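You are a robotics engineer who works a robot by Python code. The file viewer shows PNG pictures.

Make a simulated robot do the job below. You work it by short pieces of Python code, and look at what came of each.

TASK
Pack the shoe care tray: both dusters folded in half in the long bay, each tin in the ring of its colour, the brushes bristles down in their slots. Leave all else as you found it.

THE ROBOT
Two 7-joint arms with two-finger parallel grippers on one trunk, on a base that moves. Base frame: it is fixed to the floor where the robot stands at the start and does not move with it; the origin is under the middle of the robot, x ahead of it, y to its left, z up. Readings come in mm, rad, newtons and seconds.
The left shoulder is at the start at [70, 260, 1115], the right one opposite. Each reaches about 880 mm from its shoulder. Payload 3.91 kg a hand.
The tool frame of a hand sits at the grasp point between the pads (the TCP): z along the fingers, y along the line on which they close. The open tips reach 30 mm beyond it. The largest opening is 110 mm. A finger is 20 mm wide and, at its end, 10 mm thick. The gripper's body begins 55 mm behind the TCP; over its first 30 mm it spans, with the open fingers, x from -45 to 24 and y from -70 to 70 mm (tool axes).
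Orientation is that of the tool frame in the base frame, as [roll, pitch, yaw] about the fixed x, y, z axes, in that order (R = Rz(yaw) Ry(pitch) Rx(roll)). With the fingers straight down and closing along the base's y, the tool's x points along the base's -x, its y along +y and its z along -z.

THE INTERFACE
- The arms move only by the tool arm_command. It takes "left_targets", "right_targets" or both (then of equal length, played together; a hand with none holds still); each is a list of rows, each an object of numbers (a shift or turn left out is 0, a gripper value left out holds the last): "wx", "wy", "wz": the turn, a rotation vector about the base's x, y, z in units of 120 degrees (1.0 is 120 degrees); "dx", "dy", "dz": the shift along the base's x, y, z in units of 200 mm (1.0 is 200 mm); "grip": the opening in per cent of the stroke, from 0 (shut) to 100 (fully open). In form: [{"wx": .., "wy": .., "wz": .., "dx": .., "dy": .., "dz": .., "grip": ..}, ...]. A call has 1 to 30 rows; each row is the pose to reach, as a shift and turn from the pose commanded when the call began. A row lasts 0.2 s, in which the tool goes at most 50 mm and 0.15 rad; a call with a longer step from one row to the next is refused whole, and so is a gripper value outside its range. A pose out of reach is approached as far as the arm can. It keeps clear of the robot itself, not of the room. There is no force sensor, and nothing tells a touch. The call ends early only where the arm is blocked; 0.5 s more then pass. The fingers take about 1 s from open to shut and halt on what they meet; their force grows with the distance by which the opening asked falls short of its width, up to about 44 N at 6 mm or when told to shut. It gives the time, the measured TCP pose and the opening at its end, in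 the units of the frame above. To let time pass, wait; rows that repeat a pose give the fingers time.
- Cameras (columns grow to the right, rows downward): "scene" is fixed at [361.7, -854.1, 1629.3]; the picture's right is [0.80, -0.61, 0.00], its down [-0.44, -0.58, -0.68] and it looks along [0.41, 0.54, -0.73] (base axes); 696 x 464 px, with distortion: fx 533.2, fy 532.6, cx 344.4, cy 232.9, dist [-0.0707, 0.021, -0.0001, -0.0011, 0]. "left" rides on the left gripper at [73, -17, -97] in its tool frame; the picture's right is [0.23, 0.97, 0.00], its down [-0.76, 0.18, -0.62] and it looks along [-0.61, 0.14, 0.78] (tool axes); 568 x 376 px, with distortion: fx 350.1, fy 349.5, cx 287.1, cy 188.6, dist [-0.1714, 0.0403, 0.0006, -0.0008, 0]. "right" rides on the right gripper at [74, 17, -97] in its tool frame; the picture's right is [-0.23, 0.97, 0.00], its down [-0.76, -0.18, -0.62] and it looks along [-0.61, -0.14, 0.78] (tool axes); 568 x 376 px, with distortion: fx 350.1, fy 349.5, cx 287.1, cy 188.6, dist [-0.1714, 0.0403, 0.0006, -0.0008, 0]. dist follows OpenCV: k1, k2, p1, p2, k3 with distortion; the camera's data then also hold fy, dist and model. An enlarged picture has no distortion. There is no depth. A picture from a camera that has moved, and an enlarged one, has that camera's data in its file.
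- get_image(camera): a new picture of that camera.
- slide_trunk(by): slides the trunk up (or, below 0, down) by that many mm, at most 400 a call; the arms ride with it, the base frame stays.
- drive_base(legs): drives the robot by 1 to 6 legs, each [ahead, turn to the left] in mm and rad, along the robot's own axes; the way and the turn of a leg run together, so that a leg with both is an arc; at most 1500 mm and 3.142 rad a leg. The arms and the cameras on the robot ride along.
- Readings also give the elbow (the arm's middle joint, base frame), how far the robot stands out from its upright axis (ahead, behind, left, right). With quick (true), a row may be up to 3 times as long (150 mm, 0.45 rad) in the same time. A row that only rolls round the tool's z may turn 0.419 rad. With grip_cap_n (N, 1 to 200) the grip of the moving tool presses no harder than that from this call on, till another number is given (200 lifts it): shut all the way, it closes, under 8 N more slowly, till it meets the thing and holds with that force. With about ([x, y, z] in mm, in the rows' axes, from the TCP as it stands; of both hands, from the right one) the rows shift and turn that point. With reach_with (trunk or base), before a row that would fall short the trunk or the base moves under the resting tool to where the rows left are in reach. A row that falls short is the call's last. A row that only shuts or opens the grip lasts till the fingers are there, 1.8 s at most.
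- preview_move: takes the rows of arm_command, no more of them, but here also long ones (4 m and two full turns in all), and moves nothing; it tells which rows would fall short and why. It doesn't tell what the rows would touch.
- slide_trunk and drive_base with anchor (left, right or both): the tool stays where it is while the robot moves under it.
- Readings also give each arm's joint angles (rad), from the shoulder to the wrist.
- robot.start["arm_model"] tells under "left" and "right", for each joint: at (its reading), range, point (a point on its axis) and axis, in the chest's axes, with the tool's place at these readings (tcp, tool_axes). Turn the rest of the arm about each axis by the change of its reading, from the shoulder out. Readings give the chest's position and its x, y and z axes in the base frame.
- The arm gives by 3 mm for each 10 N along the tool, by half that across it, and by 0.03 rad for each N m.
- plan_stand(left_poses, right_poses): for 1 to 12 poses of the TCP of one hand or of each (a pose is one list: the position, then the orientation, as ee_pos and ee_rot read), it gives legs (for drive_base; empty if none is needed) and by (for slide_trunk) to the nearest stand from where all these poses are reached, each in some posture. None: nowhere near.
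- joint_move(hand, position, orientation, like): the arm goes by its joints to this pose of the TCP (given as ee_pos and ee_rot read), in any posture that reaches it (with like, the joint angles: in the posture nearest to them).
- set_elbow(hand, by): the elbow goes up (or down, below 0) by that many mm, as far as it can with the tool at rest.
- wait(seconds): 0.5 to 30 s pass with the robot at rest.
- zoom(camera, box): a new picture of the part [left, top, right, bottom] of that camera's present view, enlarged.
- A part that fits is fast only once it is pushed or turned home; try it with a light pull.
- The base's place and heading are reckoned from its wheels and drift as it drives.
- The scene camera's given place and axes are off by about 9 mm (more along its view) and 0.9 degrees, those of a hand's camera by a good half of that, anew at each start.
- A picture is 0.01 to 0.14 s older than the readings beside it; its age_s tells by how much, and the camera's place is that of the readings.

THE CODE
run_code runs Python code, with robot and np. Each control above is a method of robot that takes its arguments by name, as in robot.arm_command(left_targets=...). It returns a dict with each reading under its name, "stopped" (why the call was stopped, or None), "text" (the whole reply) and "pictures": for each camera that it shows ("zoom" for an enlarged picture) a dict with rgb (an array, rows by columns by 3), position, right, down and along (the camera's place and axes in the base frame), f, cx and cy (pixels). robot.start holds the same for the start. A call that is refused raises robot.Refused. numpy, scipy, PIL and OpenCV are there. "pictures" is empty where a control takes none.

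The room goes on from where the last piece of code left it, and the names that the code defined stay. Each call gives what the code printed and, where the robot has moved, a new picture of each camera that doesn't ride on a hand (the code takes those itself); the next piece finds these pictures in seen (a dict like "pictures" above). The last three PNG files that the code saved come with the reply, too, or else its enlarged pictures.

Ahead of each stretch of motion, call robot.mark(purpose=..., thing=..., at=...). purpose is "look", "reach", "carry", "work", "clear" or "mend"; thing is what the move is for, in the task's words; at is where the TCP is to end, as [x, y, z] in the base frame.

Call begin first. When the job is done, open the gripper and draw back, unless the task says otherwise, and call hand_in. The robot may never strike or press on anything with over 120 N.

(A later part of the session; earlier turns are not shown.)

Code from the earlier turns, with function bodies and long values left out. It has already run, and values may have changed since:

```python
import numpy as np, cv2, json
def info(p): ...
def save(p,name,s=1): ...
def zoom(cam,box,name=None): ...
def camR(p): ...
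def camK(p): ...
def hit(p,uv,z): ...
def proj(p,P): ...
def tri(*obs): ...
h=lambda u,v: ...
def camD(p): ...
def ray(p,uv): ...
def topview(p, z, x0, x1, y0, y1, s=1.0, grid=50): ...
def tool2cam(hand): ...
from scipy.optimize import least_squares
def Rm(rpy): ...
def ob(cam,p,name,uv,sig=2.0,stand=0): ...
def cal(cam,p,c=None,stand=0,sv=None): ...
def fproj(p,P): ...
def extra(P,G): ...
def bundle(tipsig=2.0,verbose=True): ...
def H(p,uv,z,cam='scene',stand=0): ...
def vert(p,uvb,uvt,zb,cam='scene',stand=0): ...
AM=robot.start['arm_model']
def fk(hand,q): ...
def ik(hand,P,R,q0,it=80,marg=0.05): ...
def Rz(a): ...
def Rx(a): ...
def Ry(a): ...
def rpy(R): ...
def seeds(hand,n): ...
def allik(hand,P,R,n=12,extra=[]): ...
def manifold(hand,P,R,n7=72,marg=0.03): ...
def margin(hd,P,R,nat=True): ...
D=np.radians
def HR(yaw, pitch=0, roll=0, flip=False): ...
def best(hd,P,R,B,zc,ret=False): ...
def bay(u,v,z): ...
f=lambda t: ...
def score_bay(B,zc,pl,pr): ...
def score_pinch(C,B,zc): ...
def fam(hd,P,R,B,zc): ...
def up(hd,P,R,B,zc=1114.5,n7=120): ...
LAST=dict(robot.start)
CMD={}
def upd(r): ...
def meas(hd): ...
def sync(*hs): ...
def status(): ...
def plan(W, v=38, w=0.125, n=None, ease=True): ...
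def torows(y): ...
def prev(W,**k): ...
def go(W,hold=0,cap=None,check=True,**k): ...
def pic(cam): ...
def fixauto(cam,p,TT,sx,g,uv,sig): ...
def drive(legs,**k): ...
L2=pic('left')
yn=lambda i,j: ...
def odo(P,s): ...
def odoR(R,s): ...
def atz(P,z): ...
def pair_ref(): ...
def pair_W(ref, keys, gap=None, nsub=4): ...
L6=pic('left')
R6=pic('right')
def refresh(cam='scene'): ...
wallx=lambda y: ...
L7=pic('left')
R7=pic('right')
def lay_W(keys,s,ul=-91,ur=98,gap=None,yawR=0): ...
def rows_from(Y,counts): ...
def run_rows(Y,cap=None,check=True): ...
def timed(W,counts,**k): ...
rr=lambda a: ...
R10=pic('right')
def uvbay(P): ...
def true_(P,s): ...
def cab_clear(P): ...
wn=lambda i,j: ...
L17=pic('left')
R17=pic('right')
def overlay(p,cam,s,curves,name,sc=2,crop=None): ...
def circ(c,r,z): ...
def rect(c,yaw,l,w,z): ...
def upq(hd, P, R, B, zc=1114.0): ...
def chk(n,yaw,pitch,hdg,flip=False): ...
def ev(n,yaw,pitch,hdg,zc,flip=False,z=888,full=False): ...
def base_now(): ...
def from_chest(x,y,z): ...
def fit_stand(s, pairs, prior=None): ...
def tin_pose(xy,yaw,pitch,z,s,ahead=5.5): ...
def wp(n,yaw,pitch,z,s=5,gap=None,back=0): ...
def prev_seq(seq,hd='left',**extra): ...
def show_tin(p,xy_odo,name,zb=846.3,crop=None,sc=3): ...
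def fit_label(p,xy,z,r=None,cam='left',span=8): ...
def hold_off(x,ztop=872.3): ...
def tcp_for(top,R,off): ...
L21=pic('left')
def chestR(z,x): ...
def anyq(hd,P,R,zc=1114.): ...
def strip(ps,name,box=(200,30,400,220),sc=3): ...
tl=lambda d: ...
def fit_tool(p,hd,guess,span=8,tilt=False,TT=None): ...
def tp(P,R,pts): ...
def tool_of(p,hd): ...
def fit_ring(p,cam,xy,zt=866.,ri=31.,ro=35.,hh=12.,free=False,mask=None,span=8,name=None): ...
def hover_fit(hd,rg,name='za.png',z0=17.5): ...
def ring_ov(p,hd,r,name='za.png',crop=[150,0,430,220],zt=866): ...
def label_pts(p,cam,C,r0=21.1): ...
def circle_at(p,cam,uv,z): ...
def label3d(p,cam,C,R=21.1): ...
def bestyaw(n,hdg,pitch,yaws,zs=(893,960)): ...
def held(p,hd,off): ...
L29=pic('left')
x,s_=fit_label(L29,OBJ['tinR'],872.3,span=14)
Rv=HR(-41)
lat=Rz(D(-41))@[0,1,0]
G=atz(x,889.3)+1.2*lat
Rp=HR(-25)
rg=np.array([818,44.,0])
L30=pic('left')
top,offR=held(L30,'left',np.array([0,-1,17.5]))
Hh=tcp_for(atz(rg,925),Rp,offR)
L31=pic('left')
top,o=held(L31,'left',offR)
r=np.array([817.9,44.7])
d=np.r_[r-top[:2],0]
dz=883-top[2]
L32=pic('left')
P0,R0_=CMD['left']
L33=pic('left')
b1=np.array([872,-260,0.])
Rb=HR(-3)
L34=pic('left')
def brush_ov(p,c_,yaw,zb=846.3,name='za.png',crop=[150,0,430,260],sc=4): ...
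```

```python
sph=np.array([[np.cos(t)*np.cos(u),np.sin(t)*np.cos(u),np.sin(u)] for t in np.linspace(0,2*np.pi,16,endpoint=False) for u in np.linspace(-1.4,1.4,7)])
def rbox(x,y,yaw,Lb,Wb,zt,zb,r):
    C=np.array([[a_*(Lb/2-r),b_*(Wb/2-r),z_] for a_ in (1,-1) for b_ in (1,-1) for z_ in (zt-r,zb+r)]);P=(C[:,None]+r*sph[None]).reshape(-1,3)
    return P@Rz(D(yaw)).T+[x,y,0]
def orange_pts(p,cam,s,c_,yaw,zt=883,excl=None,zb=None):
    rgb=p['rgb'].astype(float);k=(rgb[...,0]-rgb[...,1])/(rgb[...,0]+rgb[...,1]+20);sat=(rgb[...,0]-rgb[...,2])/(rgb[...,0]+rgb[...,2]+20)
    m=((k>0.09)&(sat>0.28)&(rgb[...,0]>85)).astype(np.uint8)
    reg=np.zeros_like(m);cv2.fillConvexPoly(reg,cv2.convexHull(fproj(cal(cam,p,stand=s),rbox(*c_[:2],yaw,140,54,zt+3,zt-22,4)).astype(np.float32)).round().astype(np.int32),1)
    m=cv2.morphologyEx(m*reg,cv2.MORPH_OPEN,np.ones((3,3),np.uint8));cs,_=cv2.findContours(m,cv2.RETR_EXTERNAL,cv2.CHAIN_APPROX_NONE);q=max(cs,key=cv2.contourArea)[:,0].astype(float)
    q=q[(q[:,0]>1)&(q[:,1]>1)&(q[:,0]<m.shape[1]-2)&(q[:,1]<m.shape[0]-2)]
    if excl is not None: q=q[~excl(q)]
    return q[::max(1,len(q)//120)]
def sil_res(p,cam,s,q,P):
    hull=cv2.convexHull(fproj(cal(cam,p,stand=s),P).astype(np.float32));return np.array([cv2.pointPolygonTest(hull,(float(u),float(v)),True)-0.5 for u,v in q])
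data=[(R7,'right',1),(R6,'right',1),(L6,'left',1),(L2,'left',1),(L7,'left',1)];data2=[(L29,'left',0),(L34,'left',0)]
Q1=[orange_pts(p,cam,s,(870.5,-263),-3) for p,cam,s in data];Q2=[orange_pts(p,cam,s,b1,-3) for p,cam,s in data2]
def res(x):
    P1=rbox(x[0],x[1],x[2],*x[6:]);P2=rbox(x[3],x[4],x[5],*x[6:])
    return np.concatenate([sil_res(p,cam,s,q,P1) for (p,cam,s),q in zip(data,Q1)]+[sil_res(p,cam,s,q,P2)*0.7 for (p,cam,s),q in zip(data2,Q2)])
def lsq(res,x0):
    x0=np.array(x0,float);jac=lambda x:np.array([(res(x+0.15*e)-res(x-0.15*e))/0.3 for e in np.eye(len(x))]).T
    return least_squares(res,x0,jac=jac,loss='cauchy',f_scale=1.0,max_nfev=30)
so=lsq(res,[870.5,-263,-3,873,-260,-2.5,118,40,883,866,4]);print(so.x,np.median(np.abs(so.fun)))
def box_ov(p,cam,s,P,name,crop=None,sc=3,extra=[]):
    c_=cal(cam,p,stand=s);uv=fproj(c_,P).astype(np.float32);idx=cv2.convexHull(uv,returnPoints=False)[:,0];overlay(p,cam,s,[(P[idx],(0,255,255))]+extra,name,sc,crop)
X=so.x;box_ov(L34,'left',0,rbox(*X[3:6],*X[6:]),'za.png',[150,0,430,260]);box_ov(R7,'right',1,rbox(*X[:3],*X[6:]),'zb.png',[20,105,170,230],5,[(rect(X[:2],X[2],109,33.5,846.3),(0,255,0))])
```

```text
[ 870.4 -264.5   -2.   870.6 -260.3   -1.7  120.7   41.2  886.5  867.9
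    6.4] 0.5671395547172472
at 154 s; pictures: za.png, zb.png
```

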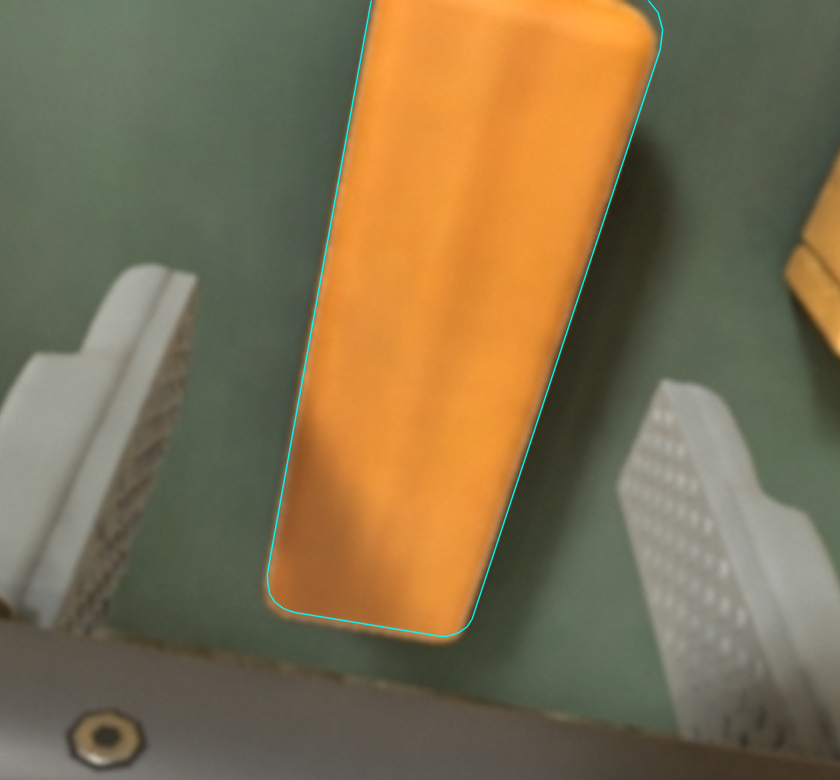

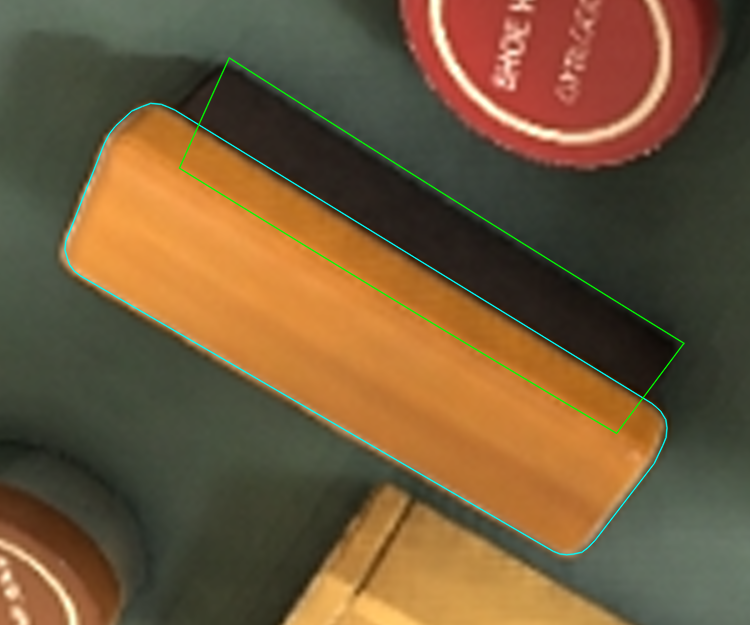

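```python
BD=[120.7,41.2,886.5,867.9,6.4]
sync('left');Rb=HR(-1.7);G=np.array([872.5,-259.3,899.])
timed({'left':[(G+[0,0,14],Rb,64),(G,Rb,62),(G,Rb,0),(G,Rb,0)]},[2,2,2,2]);status()
L35=pic('left');assert 35<LAST['left_finger_gap']<43
box_ov(L35,'left',0,rbox(872.5,-260.3,-1.7,*BD),'zb.png',[150,0,430,260])
# the far slot, seen from above the red ring
print('slot2 far end',[H(L33,h(*uv),870,'left')[:2] for uv in [(817,251),(967,241)]],'sides',[H(L33,h(*uv),870,'left')[:2] for uv in [(820,3),(1003,3)]])
TT=tool_of(L35,'left');print(TT[0])
```

```text
left [ 873.2 -258.7  898.4] err [ 0.7  0.6 -0.6] rot err [-0.1  0.2 -0.2] gap 38.7 q [1.87, 0.08, -2.15, 1.03, -1.24, 0.54, 2.56]
right [ 634.3 -531.2 1009.7] err [-0.1 -0.4 -0.1] rot err [0. 0. 0.] gap 69.3 q [2.24, 0.37, -1.89, 2.12, -1.2, 0.5, 1.65]
t 155.9 base [211.8, -362.7, -0.064] chest [216.6, -362.7, 1111.3] stopped None
slot2 far end [array([858.3, 110.9]), array([863. , 159.2])] sides [array([786. , 113.4]), array([792. , 162.6])]
[ 873.2 -260.4  898.8]
at 156 s; pictures: scene, zb.png
```

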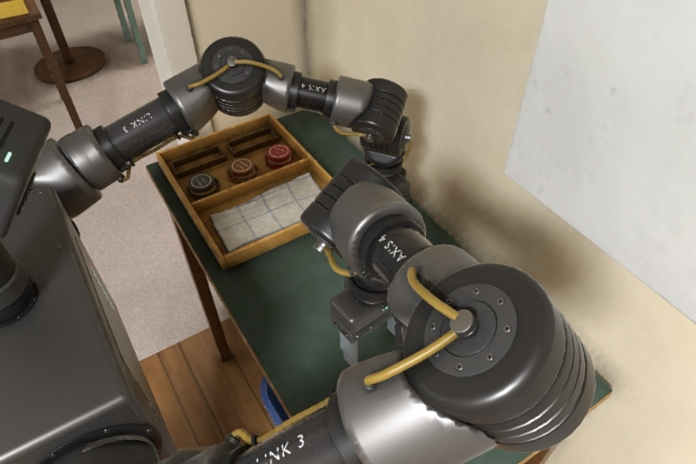

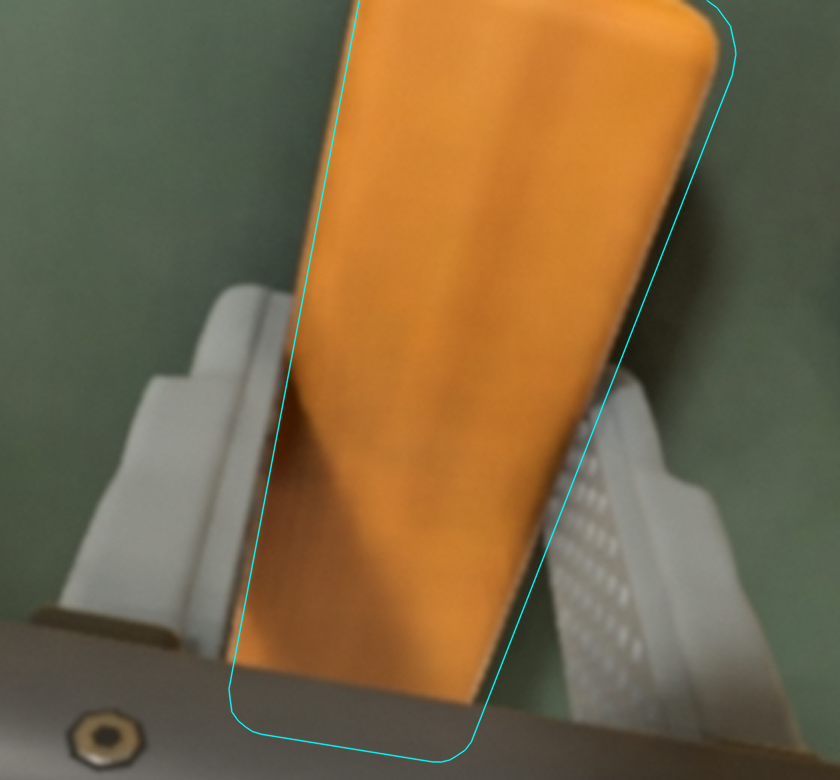

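```python
def slot_ov(p,cam,cs,name,crop,sc=3,Ls=123.5,Ws=49.5,zt=870):
    overlay(p,cam,0,sum([[(rect(c_[:2],c_[2],Ls,Ws,zt),(0,255,0)),(rect(c_[:2],c_[2],Ls-8,Ws-8,854),(0,255,255))] for c_ in cs],[]),name,sc,crop)
for nm,p,cam,uvs in [('R17',R17,'right',[(24,204),(106,165),(256,398),(178,412)]),('R10',R10,'right',[(10,182),(96,148),(234,385),(156,396)]),('L17 s1',L17,'left',[(1068,141),(925,379),(1003,393)]),('L21',L21,'left',[(851,207),(1015,242),(846,463),(737,449)])]:
    P=np.array([H(p,h(*uv),870,cam)[:2] for uv in uvs]);print(nm,P.tolist() and P.round(1).tolist(),np.linalg.norm(np.diff(np.r_[P,P[:1]],axis=0),axis=1))
slot_ov(L33,'left',[(798.9,138.9,-3.8)],'za.png',[330,0,568,170],4)
slot_ov(R17,'right',[(796.5,138.5,-4.2),(659.5,147.5,-4.2)],'zb.png',[0,60,200,270],4)
slot_ov(L21,'left',[(798.5,140,-3.8),(661,149,-3.8)],'zc.png',[350,0,568,250],4)
```

```text
R17 [[862.0, 157.6], [860.4, 106.7], [735.3, 116.1], [740.2, 164.6]] [ 50.9 125.4  48.7 122. ]
R10 [[863.9, 153.1], [861.7, 103.2], [739.7, 113.2], [744.5, 160.1]] [ 50.  122.4  47.1 119.5]
L17 s1 [[597.7, 119.9], [718.6, 114.1], [720.9, 161.5]] [121.   47.4 130. ]
L21 [[733.2, 116.1], [739.1, 165.5], [859.0, 157.4], [852.8, 111.5]] [ 49.7 120.1  46.3 119.6]
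at 156 s; pictures: za.png, zb.png, zc.png
```

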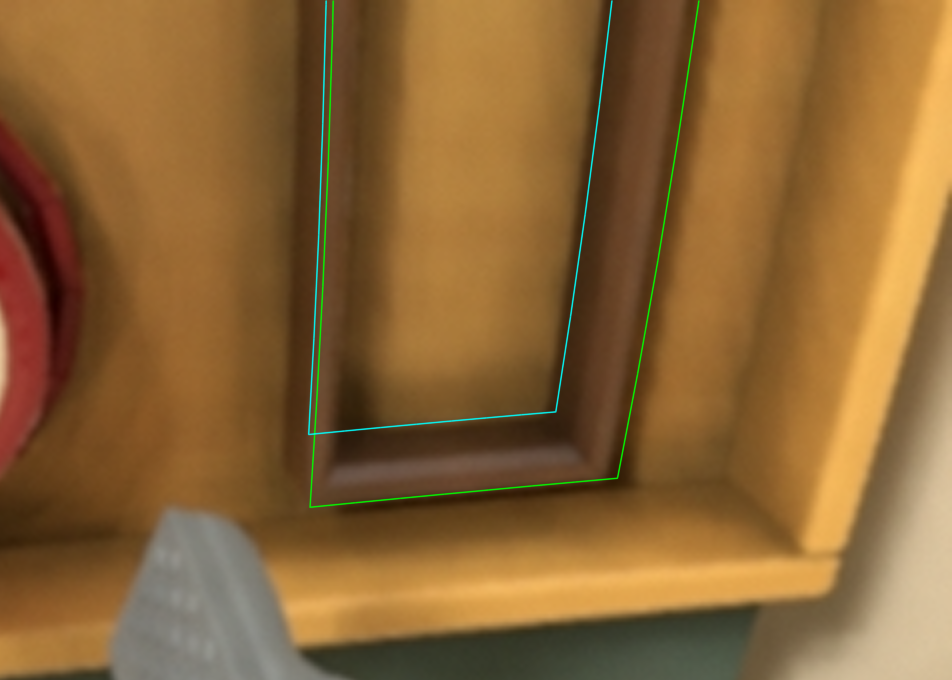

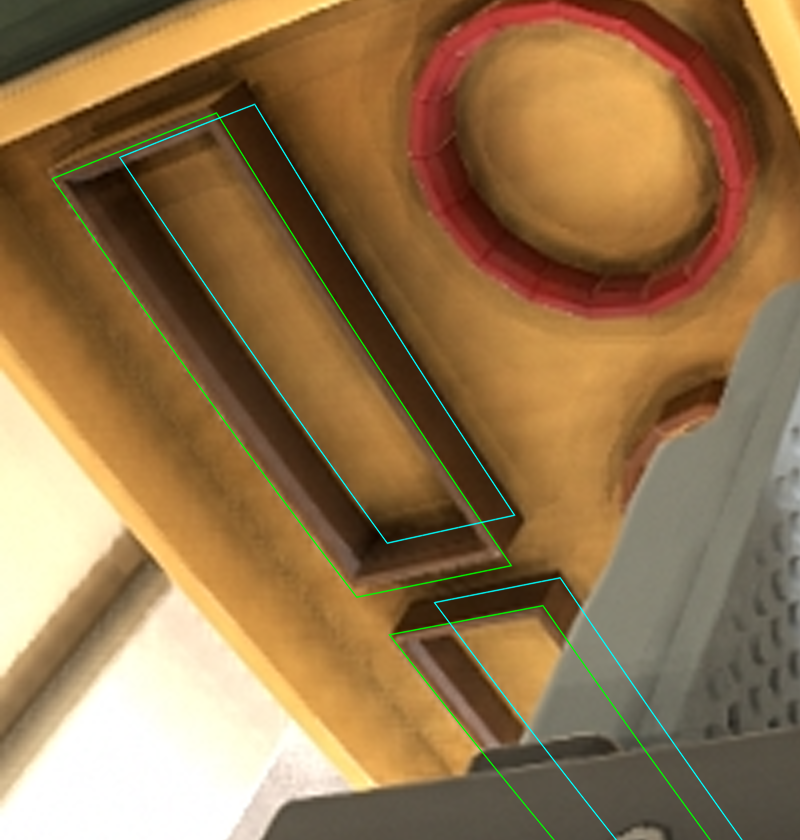

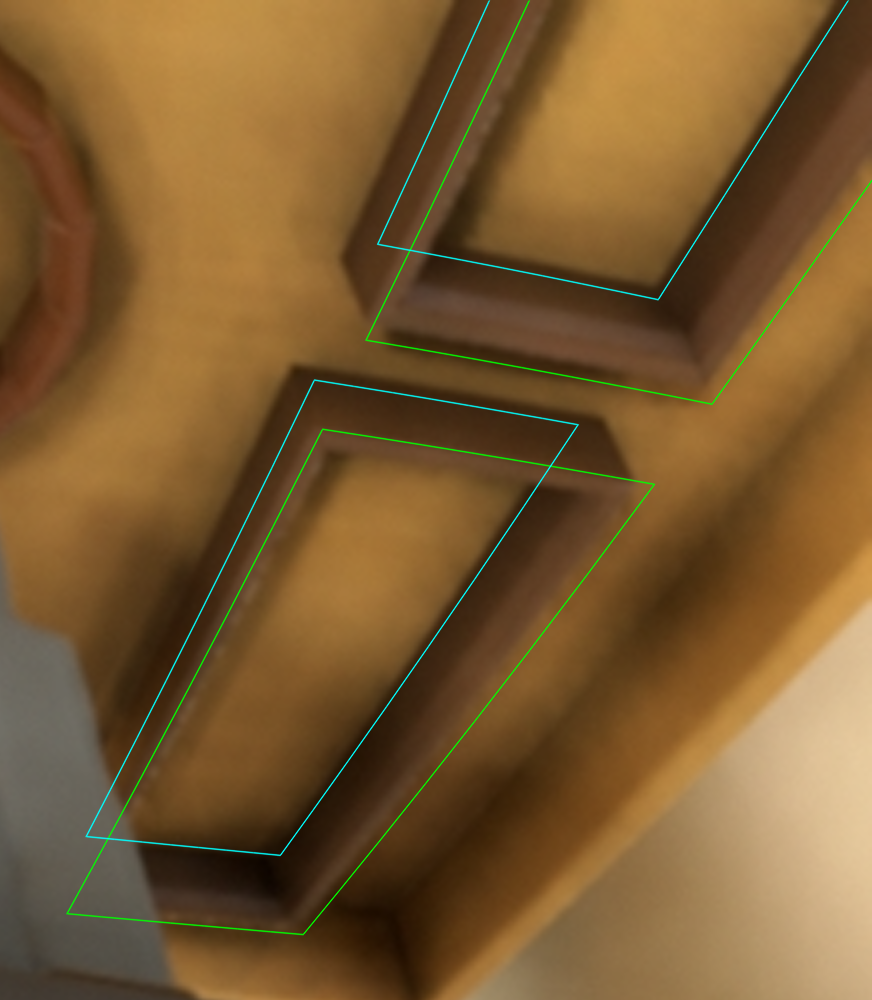

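```python
def arm_pts(hd,P,R,hdg):
    m,q=upq(hd,P,R,(216,-362,hdg));return m,(fk(hd,q)[2]@Rz(D(hdg)).T+[216,-362,1112])[3:6].round() if q is not None else None
s2=np.array([799.6,138.7,0]);Rs=HR(-3.9)
for z in (960,906): print(arm_pts('left',atz(s2,z),Rs,-3.7))
sync('left');P0=CMD['left'][0];Hh=atz(s2+[0.7,1.2,0],940)
robot.mark(purpose='carry',thing='first brush',at=atz(Hh,907).tolist())
go({'left':[(P0+[-2,2,50],Rb,None),(atz(P0*0.8+Hh*0.2,970),Rb,None),(atz(P0*0.1+Hh*0.9,965),Rs,None),(Hh,Rs,None)]},v=32);status();print(LAST['left_elbow'])
L36=pic('left');TT=tool_of(L36,'left');print(TT[0],'red tin',label3d(L36,'left',[819,45.1,879.8]))
def held_brush(p,off,yaw,name,slots=[],crop=None,sc=2):
    TT=tool_of(p,'left');C=TT[0]+TT[1]@off;dz=C[2]-886.5
    P=rbox(C[0],C[1],yaw,BD[0],BD[1],886.5+dz,867.9+dz,BD[4])
    box_ov(p,'left',0,P,name,crop,sc,[(rect(c_[:2],c_[2],122,48,870),(0,255,0)) for c_ in slots]);return C
offb=tool_of(L35,'left')[1].T@(np.array([872.5,-261.3,886.5])-tool_of(L35,'left')[0]);print(offb)
print(held_brush(L36,offb,-3.9,'za.png',[(799.6,138.7,-3.9)]));strip([L35,L36],'zb.png',box=(170,0,430,250),sc=2);zoom('scene',[200,95,316,185],'zc.png');
```

```text
(0.13, array([[ 556.,  140., 1249.],
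       [ 786.,  105., 1216.],
       [ 799.,  139., 1148.]]))
(0.17, array([[ 562.,  149., 1219.],
       [ 786.,  110., 1165.],
       [ 799.,  139., 1094.]]))
left [800.2 140.7 941.6] err [-0.1  0.8  1.6] rot err [ 0.3 -0.2 -0.1] gap 38.7 q [2.15, 0.83, -2.43, 1.27, -1.29, 0.48, 1.91]
right [ 634.4 -531.2 1009.7] err [ 0.  -0.4 -0.1] rot err [0. 0. 0.] gap 69.3 q [2.24, 0.37, -1.89, 2.12, -1.2, 0.49, 1.66]
t 159.8 base [211.8, -362.7, -0.064] chest [216.1, -362.4, 1112.2] stopped None
[555.4, 141.7, 1242.2]
[800.7 138.6 941.2] red tin (array([819.3,  44.2, 879. ]), 72, np.float64(0.02))
[ 0.6 -1.  12.3]
[800.1 137.7 928.9]
at 160 s; pictures: scene, za.png, zb.png, zc.png
```

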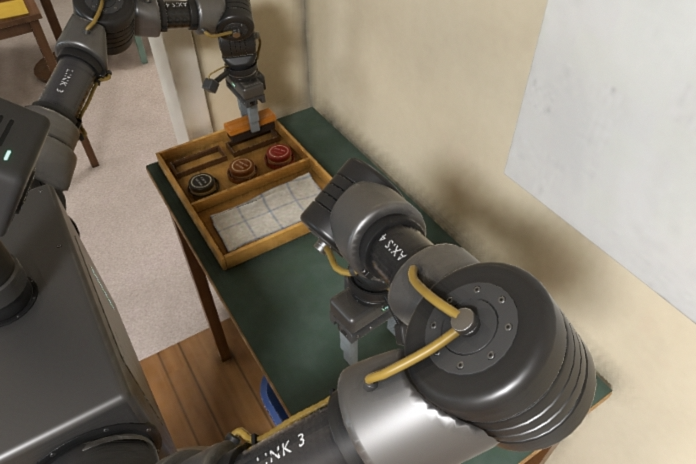

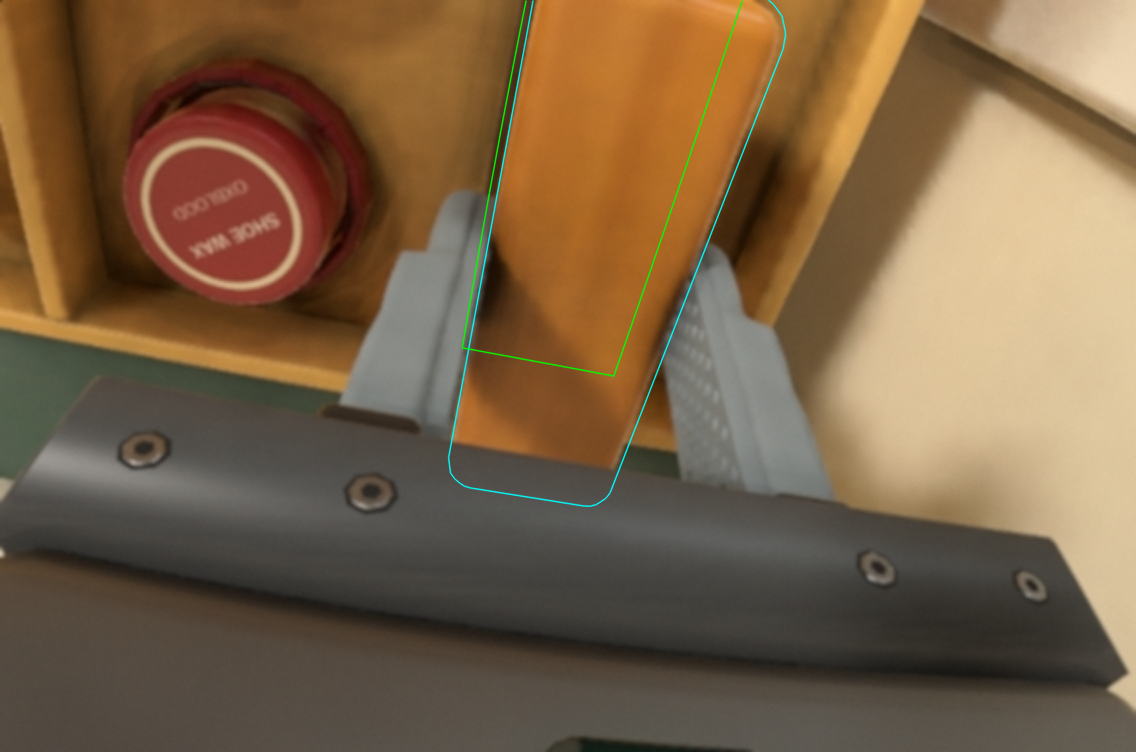

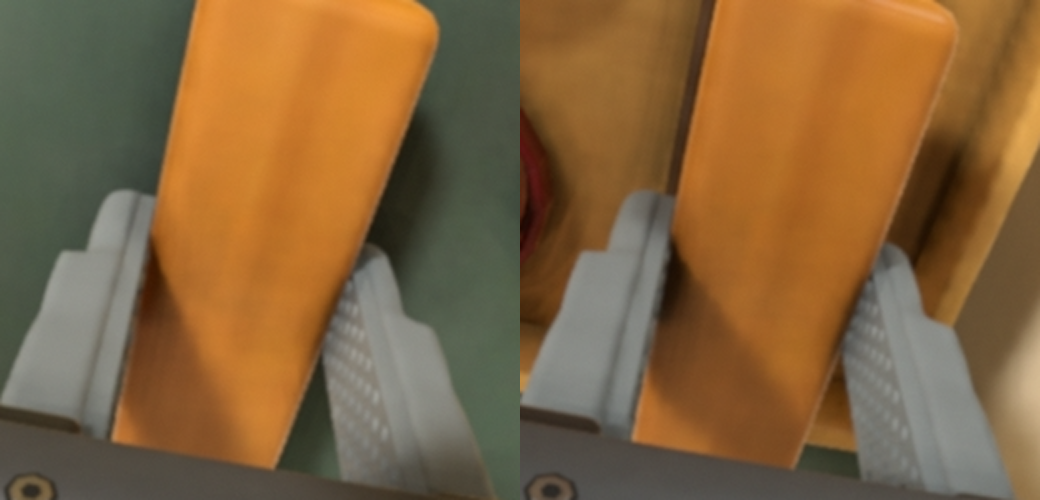

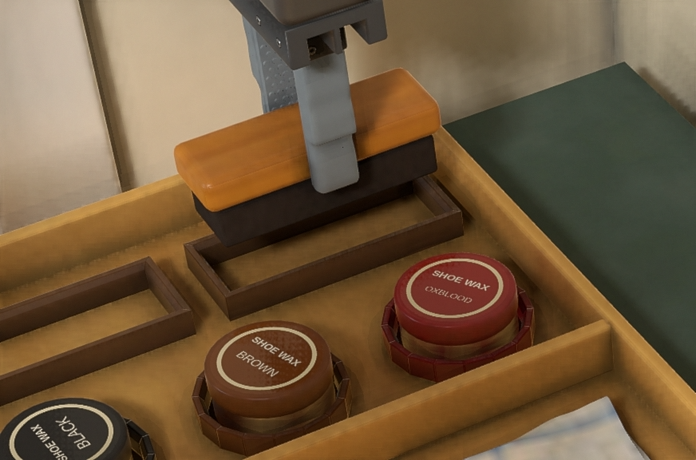

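```python
Z18=zoom('scene',[215,105,295,165],'zc.png')
def sc_ov(Z,bc,byaw,zb,slots,name):
    overlay(Z,'scene',0,[(rect(bc,byaw,110,34,zb),(0,255,255))]+[(rect(c_[:2],c_[2],122,48,870),(0,255,0)) for c_ in slots],name,2)
sc_ov(Z18,(798.5,134),-3.9,888.7,[(798.5,134,-3.9),(661,143.5,-3.9)],'za.png')
```

```text
at 160 s; pictures: zc.png, za.png
```

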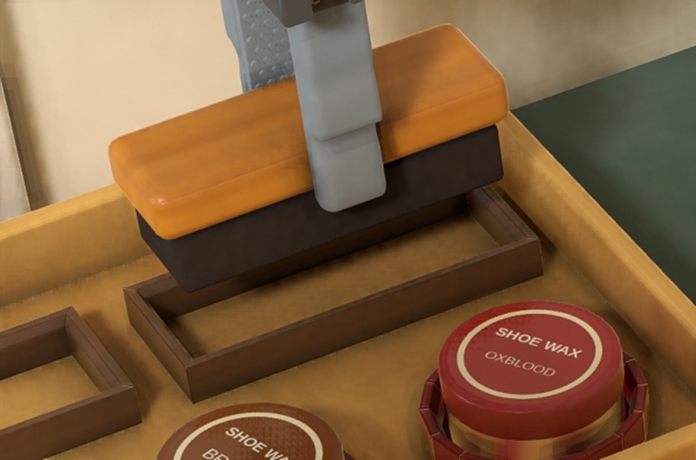

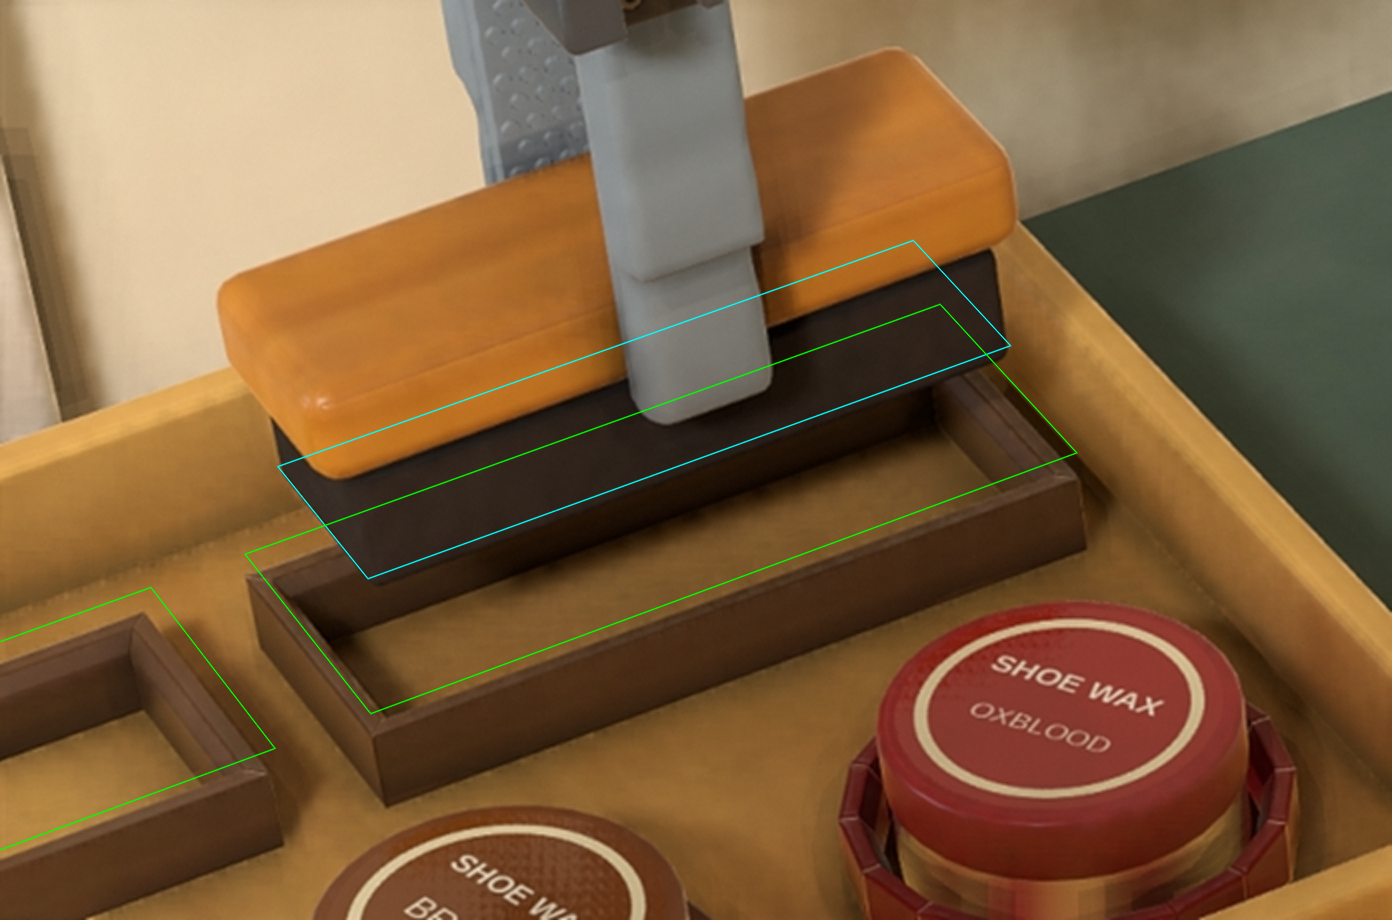

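```python
sync('left');P0,R0_=CMD['left'];d=np.array([-0.3,0.4,0])
timed({'left':[(P0+d+[0,0,-16],R0_,None),(P0+d+[0,0,-34.5],R0_,None)]},[2,4]);status()
L37=pic('left');print(tool_of(L37,'left')[0]);strip([L36,L37],'zb.png',box=(170,0,430,250),sc=2);zoom('scene',[215,105,295,165],'zc.png');
```

```text
left [800.1 138.6 906.9] err [ 0.2 -2.5 -0.2] rot err [0.  0.  0.2] gap 38.7 q [2.08, 0.86, -2.38, 1.29, -1.26, 0.42, 1.93]
right [ 634.3 -531.  1009.9] err [-0.1 -0.2  0.1] rot err [0. 0. 0.] gap 69.3 q [2.24, 0.37, -1.89, 2.12, -1.2, 0.5, 1.65]
t 161.2 base [211.8, -362.7, -0.064] chest [215.9, -361.9, 1111.2] stopped None
[800.4 137.5 908.8]
at 161 s; pictures: scene, zb.png, zc.png
```

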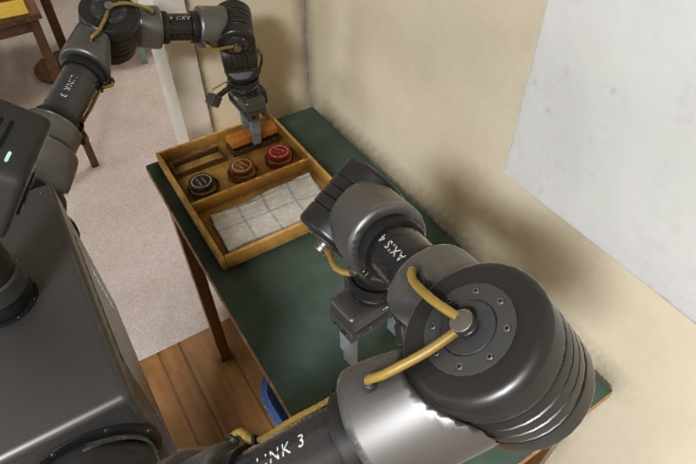

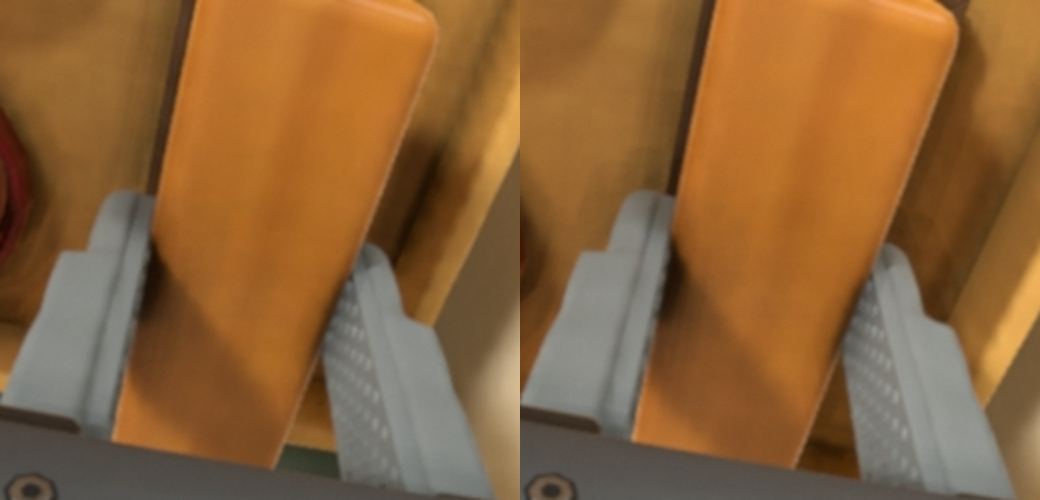

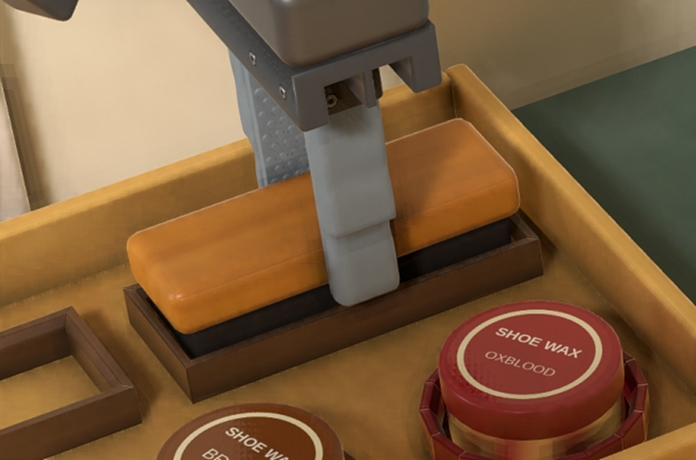

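```python
P0,R0_=CMD['left']
robot.mark(purpose='clear',thing='first brush',at=atz(P0,962).tolist())
timed({'left':[(P0+[0,0,-1.5],R0_,42),(P0+[0,0,-1],R0_,53),(P0+[0,0,55],R0_,56)]},[1,2,3]);status()
L38=pic('left');save(L38,'zb.png',2);sync('left')
def fam_pts(P,R,hdg):
    Q=Rz(-D(hdg));M=manifold('left',Q@(np.array(P,float)-[216,-362,1112]),Q@R,n7=120,marg=0.01)
    if len(M): M=M[(M[:,1]<1.57)&(M[:,2]<0.3)&(M[:,6]>0)]
    if not len(M): return None
    lo,hi=np.array(AM['left']['range']).T;lo=lo.copy();lo[3]=0.25;m=np.minimum(M-lo,hi-M).min(1);out=[]
    cl=[];ez=[]
    for q in M[m>0.6*m.max()]:
        pts=fk('left',q)[2]@Q+[216,-362,1112];ez.append(pts[3][2]);cl.append(min(cab_clear(a_+(b_-a_)*t) for a_,b_ in ((pts[3],pts[4]),(pts[4],pts[5])) for t in np.linspace(0,1,6)))
    q=M[m.argmax()];return round(m.max(),2),'cab',int(min(cl)),int(max(cl)),'elbow z',int(min(ez)),int(max(ez)),(fk('left',q)[2]@Q+[216,-362,1112])[3].round().tolist()
for pitch in (38,45):
    for hdg in (-20,-25,-30):
        print(pitch,hdg,[fam_pts((855,-640,z),HR(-96,pitch),hdg) for z in (896,930)])
    for hdg in (8,14,20): print(pitch,'slot',hdg,[fam_pts((645,146,z),HR(-4,pitch),hdg) for z in (904,960)])
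```

```text
left [799.4 138.  960.9] err [-0.5 -3.1 -1.2] rot err [-0.2  0.   0.2] gap 54.9 q [2.17, 0.83, -2.38, 1.24, -1.37, 0.48, 1.87]
right [ 633.9 -531.1 1008.9] err [-0.5 -0.3 -0.9] rot err [0. 0. 0.] gap 69.3 q [2.24, 0.37, -1.89, 2.12, -1.2, 0.5, 1.65]
t 163.0 base [211.8, -362.7, -0.064] chest [216.0, -362.3, 1111.2] stopped None
38 -20 [(np.float64(0.45), 'cab', 87, 108, 'elbow z', 1090, 1173, [723.0, -281.0, 1139.0]), (np.float64(0.45), 'cab', 63, 84, 'elbow z', 1117, 1198, [721.0, -279.0, 1164.0])]
38 -25 [(np.float64(0.62), 'cab', 91, 101, 'elbow z', 1094, 1172, [752.0, -268.0, 1127.0]), (np.float64(0.62), 'cab', 67, 79, 'elbow z', 1119, 1197, [750.0, -266.0, 1153.0])]
38 -30 [(np.float64(0.71), 'cab', 93, 100, 'elbow z', 1092, 1176, [775.0, -258.0, 1137.0]), (np.float64(0.71), 'cab', 70, 76, 'elbow z', 1130, 1193, [773.0, -257.0, 1163.0])]
38 slot 8 [(np.float64(0.21), 'cab', 770, 770, 'elbow z', 1052, 1052, [290.0, 278.0, 1053.0]), (np.float64(0.02), 'cab', 763, 763, 'elbow z', 1071, 1071, [308.0, 278.0, 1071.0])]
38 slot 14 [(np.float64(0.42), 'cab', 770, 770, 'elbow z', 1085, 1156, [284.0, 279.0, 1156.0]), (np.float64(0.29), 'cab', 763, 763, 'elbow z', 1130, 1211, [287.0, 281.0, 1130.0])]
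38 slot 20 [(np.float64(0.51), 'cab', 770, 770, 'elbow z', 1117, 1166, [282.0, 271.0, 1167.0]), (np.float64(0.48), 'cab', 763, 763, 'elbow z', 1172, 1224, [277.0, 272.0, 1172.0])]
45 -20 [(np.float64(0.53), 'cab', 119, 137, 'elbow z', 1062, 1162, [733.0, -254.0, 1116.0]), (np.float64(0.53), 'cab', 97, 110, 'elbow z', 1090, 1181, [733.0, -252.0, 1140.0])]
45 -25 [(np.float64(0.69), 'cab', 123, 132, 'elbow z', 1064, 1159, [759.0, -242.0, 1109.0]), (np.float64(0.69), 'cab', 100, 108, 'elbow z', 1087, 1184, [759.0, -240.0, 1134.0])]
45 -30 [(np.float64(0.79), 'cab', 125, 130, 'elbow z', 1063, 1154, [781.0, -234.0, 1122.0]), (np.float64(0.77), 'cab', 102, 106, 'elbow z', 1086, 1179, [780.0, -232.0, 1147.0])]
45 slot 8 [(np.float64(0.32), 'cab', 781, 781, 'elbow z', 1041, 1041, [260.0, 278.0, 1041.0]), (np.float64(0.29), 'cab', 773, 773, 'elbow z', 1118, 1118, [261.0, 285.0, 1118.0])]
45 slot 14 [(np.float64(0.39), 'cab', 781, 781, 'elbow z', 1059, 1136, [258.0, 282.0, 1059.0]), (np.float64(0.36), 'cab', 773, 773, 'elbow z', 1139, 1139, [258.0, 284.0, 1140.0])]
45 slot 20 [(np.float64(0.47), 'cab', 781, 781, 'elbow z', 1029, 1137, [254.0, 280.0, 1085.0]), (np.float64(0.44), 'cab', 773, 773, 'elbow z', 1102, 1166, [254.0, 277.0, 1166.0])]
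at 163 s; pictures: scene, zb.png
```

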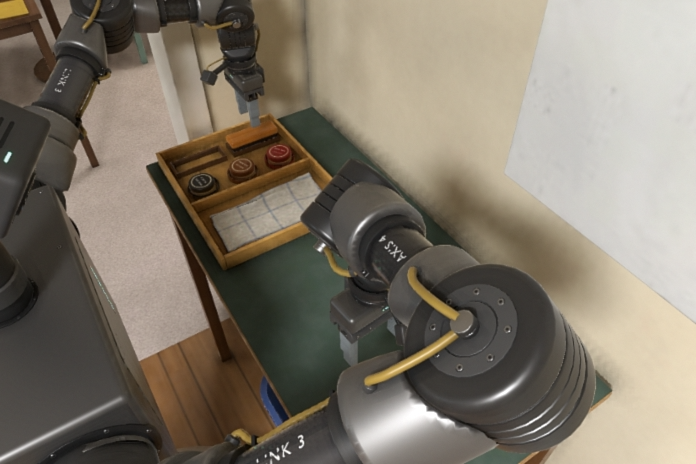

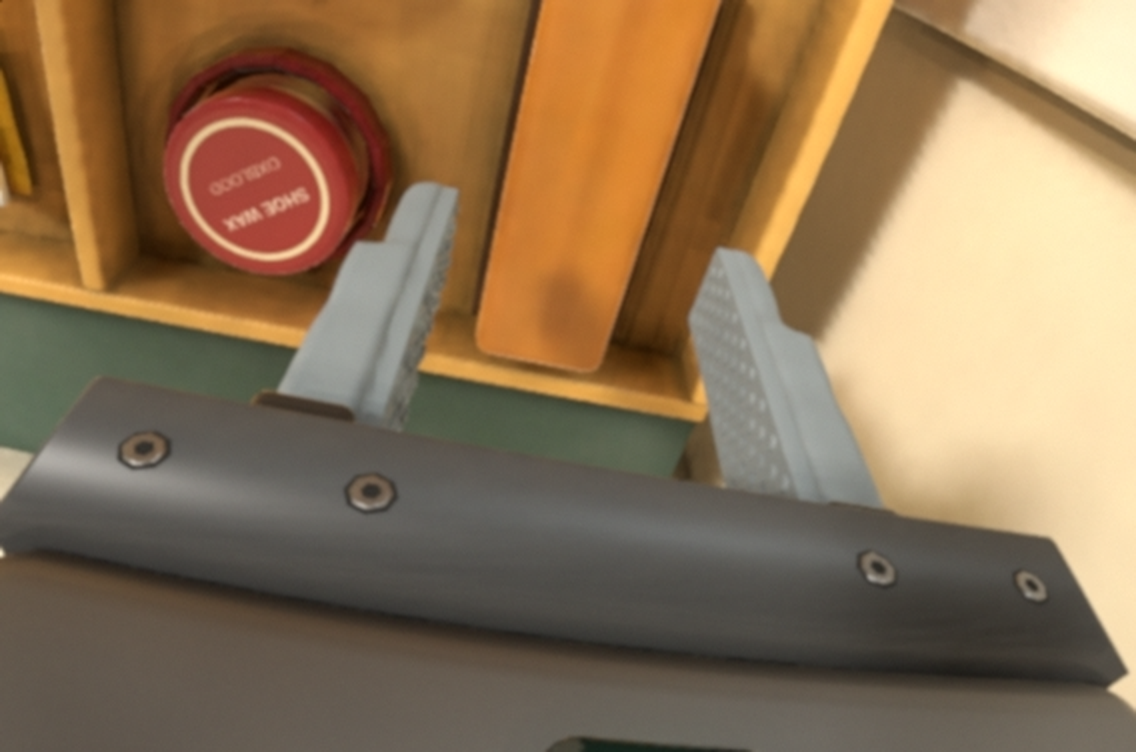

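```python
c,a=base_now();ad=np.degrees(a);H2=-21;Q=Rz(a-D(H2));tw=lambda P:atz(c+Q@(np.array([P[0],P[1],0.])-c),P[2])
pre=tw((822,-545,945));Rpre=Q@HR(-96,45)
W={'left':[(np.array([805,20,975.]),HR(-22,12),62),(np.array([820,-190,972.]),HR(-55,32),66),(pre,Rpre,66)]}
prev_seq(W['left']+[(tw((855,-640,930)),Rpre,0),(tw((855,-640,896)),Rpre,0),(tw((800,-520,950)),Rpre,0)])
robot.mark(purpose='reach',thing='second brush',at=[855,-640,896])
go(W);status();print(LAST['left_elbow'])
drive([[0,float(D(H2)-LAST['robot x, y, heading'][2])]]);status()
L39=pic('left');box_ov(L39,'left',0,rbox(853.3,-654,-96,*BD),'za.png',None,2,[(rect((853.3,-654),-96,108,34,846.3),(0,255,0))])
```

```text
every row is in reach
left [ 846.9 -355.5  946.5] err [-2.   0.7  1.5] rot err [-0.4 -0.1 -0.1] gap 65.6 q [1.81, 0.45, -1.95, 1.54, -0.49, 0.32, 1.57]
right [ 634.1 -530.8 1008.8] err [-0.3  0.  -1. ] rot err [0. 0. 0.] gap 69.3 q [2.24, 0.37, -1.89, 2.12, -1.2, 0.49, 1.66]
t 166.6 base [211.8, -362.7, -0.064] chest [215.7, -362.7, 1113.4] stopped None
[656.9, 9.2, 1184.5]
left [ 824.1 -540.6  947.5] err [0. 0. 0.] rot err [0. 0. 0.] gap 65.6 q [1.81, 0.45, -1.94, 1.54, -0.49, 0.32, 1.57]
right [ 567.4 -645.5 1009.1] err [0. 0. 0.] rot err [0. 0. 0.] gap 69.3 q [2.24, 0.37, -1.89, 2.12, -1.2, 0.49, 1.66]
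t 168.3 base [216.2, -362.8, -0.356] chest [216.5, -363.1, 1113.9] stopped None
at 168 s; pictures: scene, za.png
```

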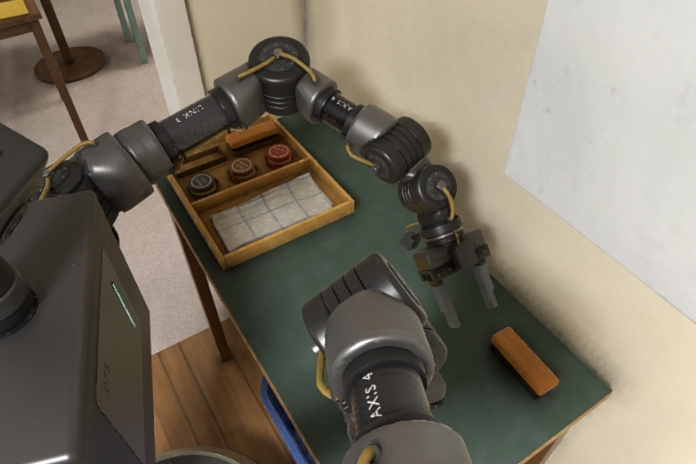

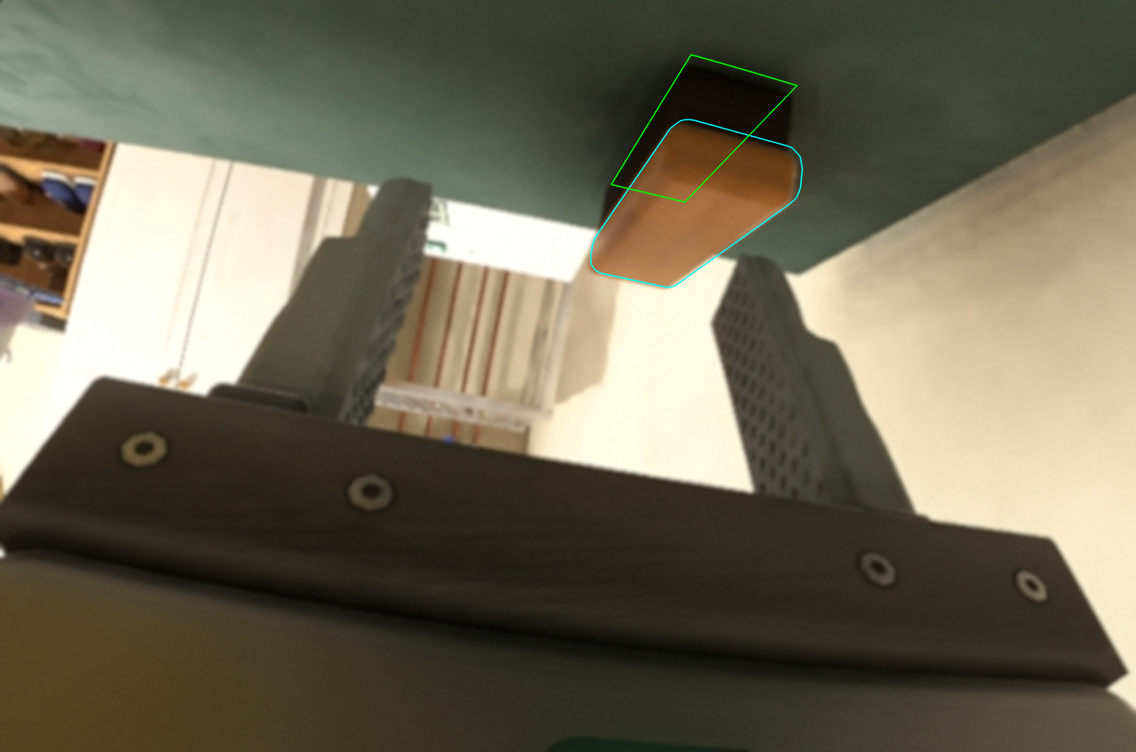

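```python
sync('left');Rb2=HR(-96,45);G=np.array([855.3,-640,897.])
timed({'left':[(np.array([850,-598,928.]),Rb2,66),(G+[1.2,11,14],Rb2,66),(G,Rb2,63),(G,Rb2,0),(G,Rb2,0)]},[3,2,3,2,2]);status()
L40=pic('left');box_ov(L40,'left',0,rbox(853.3,-655,-96,*BD),'za.png',None,2,[(rect((853.3,-655),-96,108,34,846.3),(0,255,0))]);Z19=zoom('scene',[450,270,590,410],'zb.png');print(tool_of(L40,'left')[0])
```

```text
left [ 854.9 -638.7  897.2] err [-0.4  1.3  0.2] rot err [ 0.3  0.  -0.1] gap 39.0 q [1.67, 0.14, -1.95, 1.06, -0.48, 0.45, 1.49]
right [ 567.2 -646.5 1010.1] err [-0.2 -1.   1. ] rot err [0. 0. 0.] gap 69.3 q [2.24, 0.37, -1.89, 2.12, -1.2, 0.49, 1.66]
t 171.3 base [216.2, -362.8, -0.354] chest [216.8, -362.6, 1113.9] stopped None
[ 854.6 -639.2  897.1]
at 171 s; pictures: scene, za.png, zb.png
```

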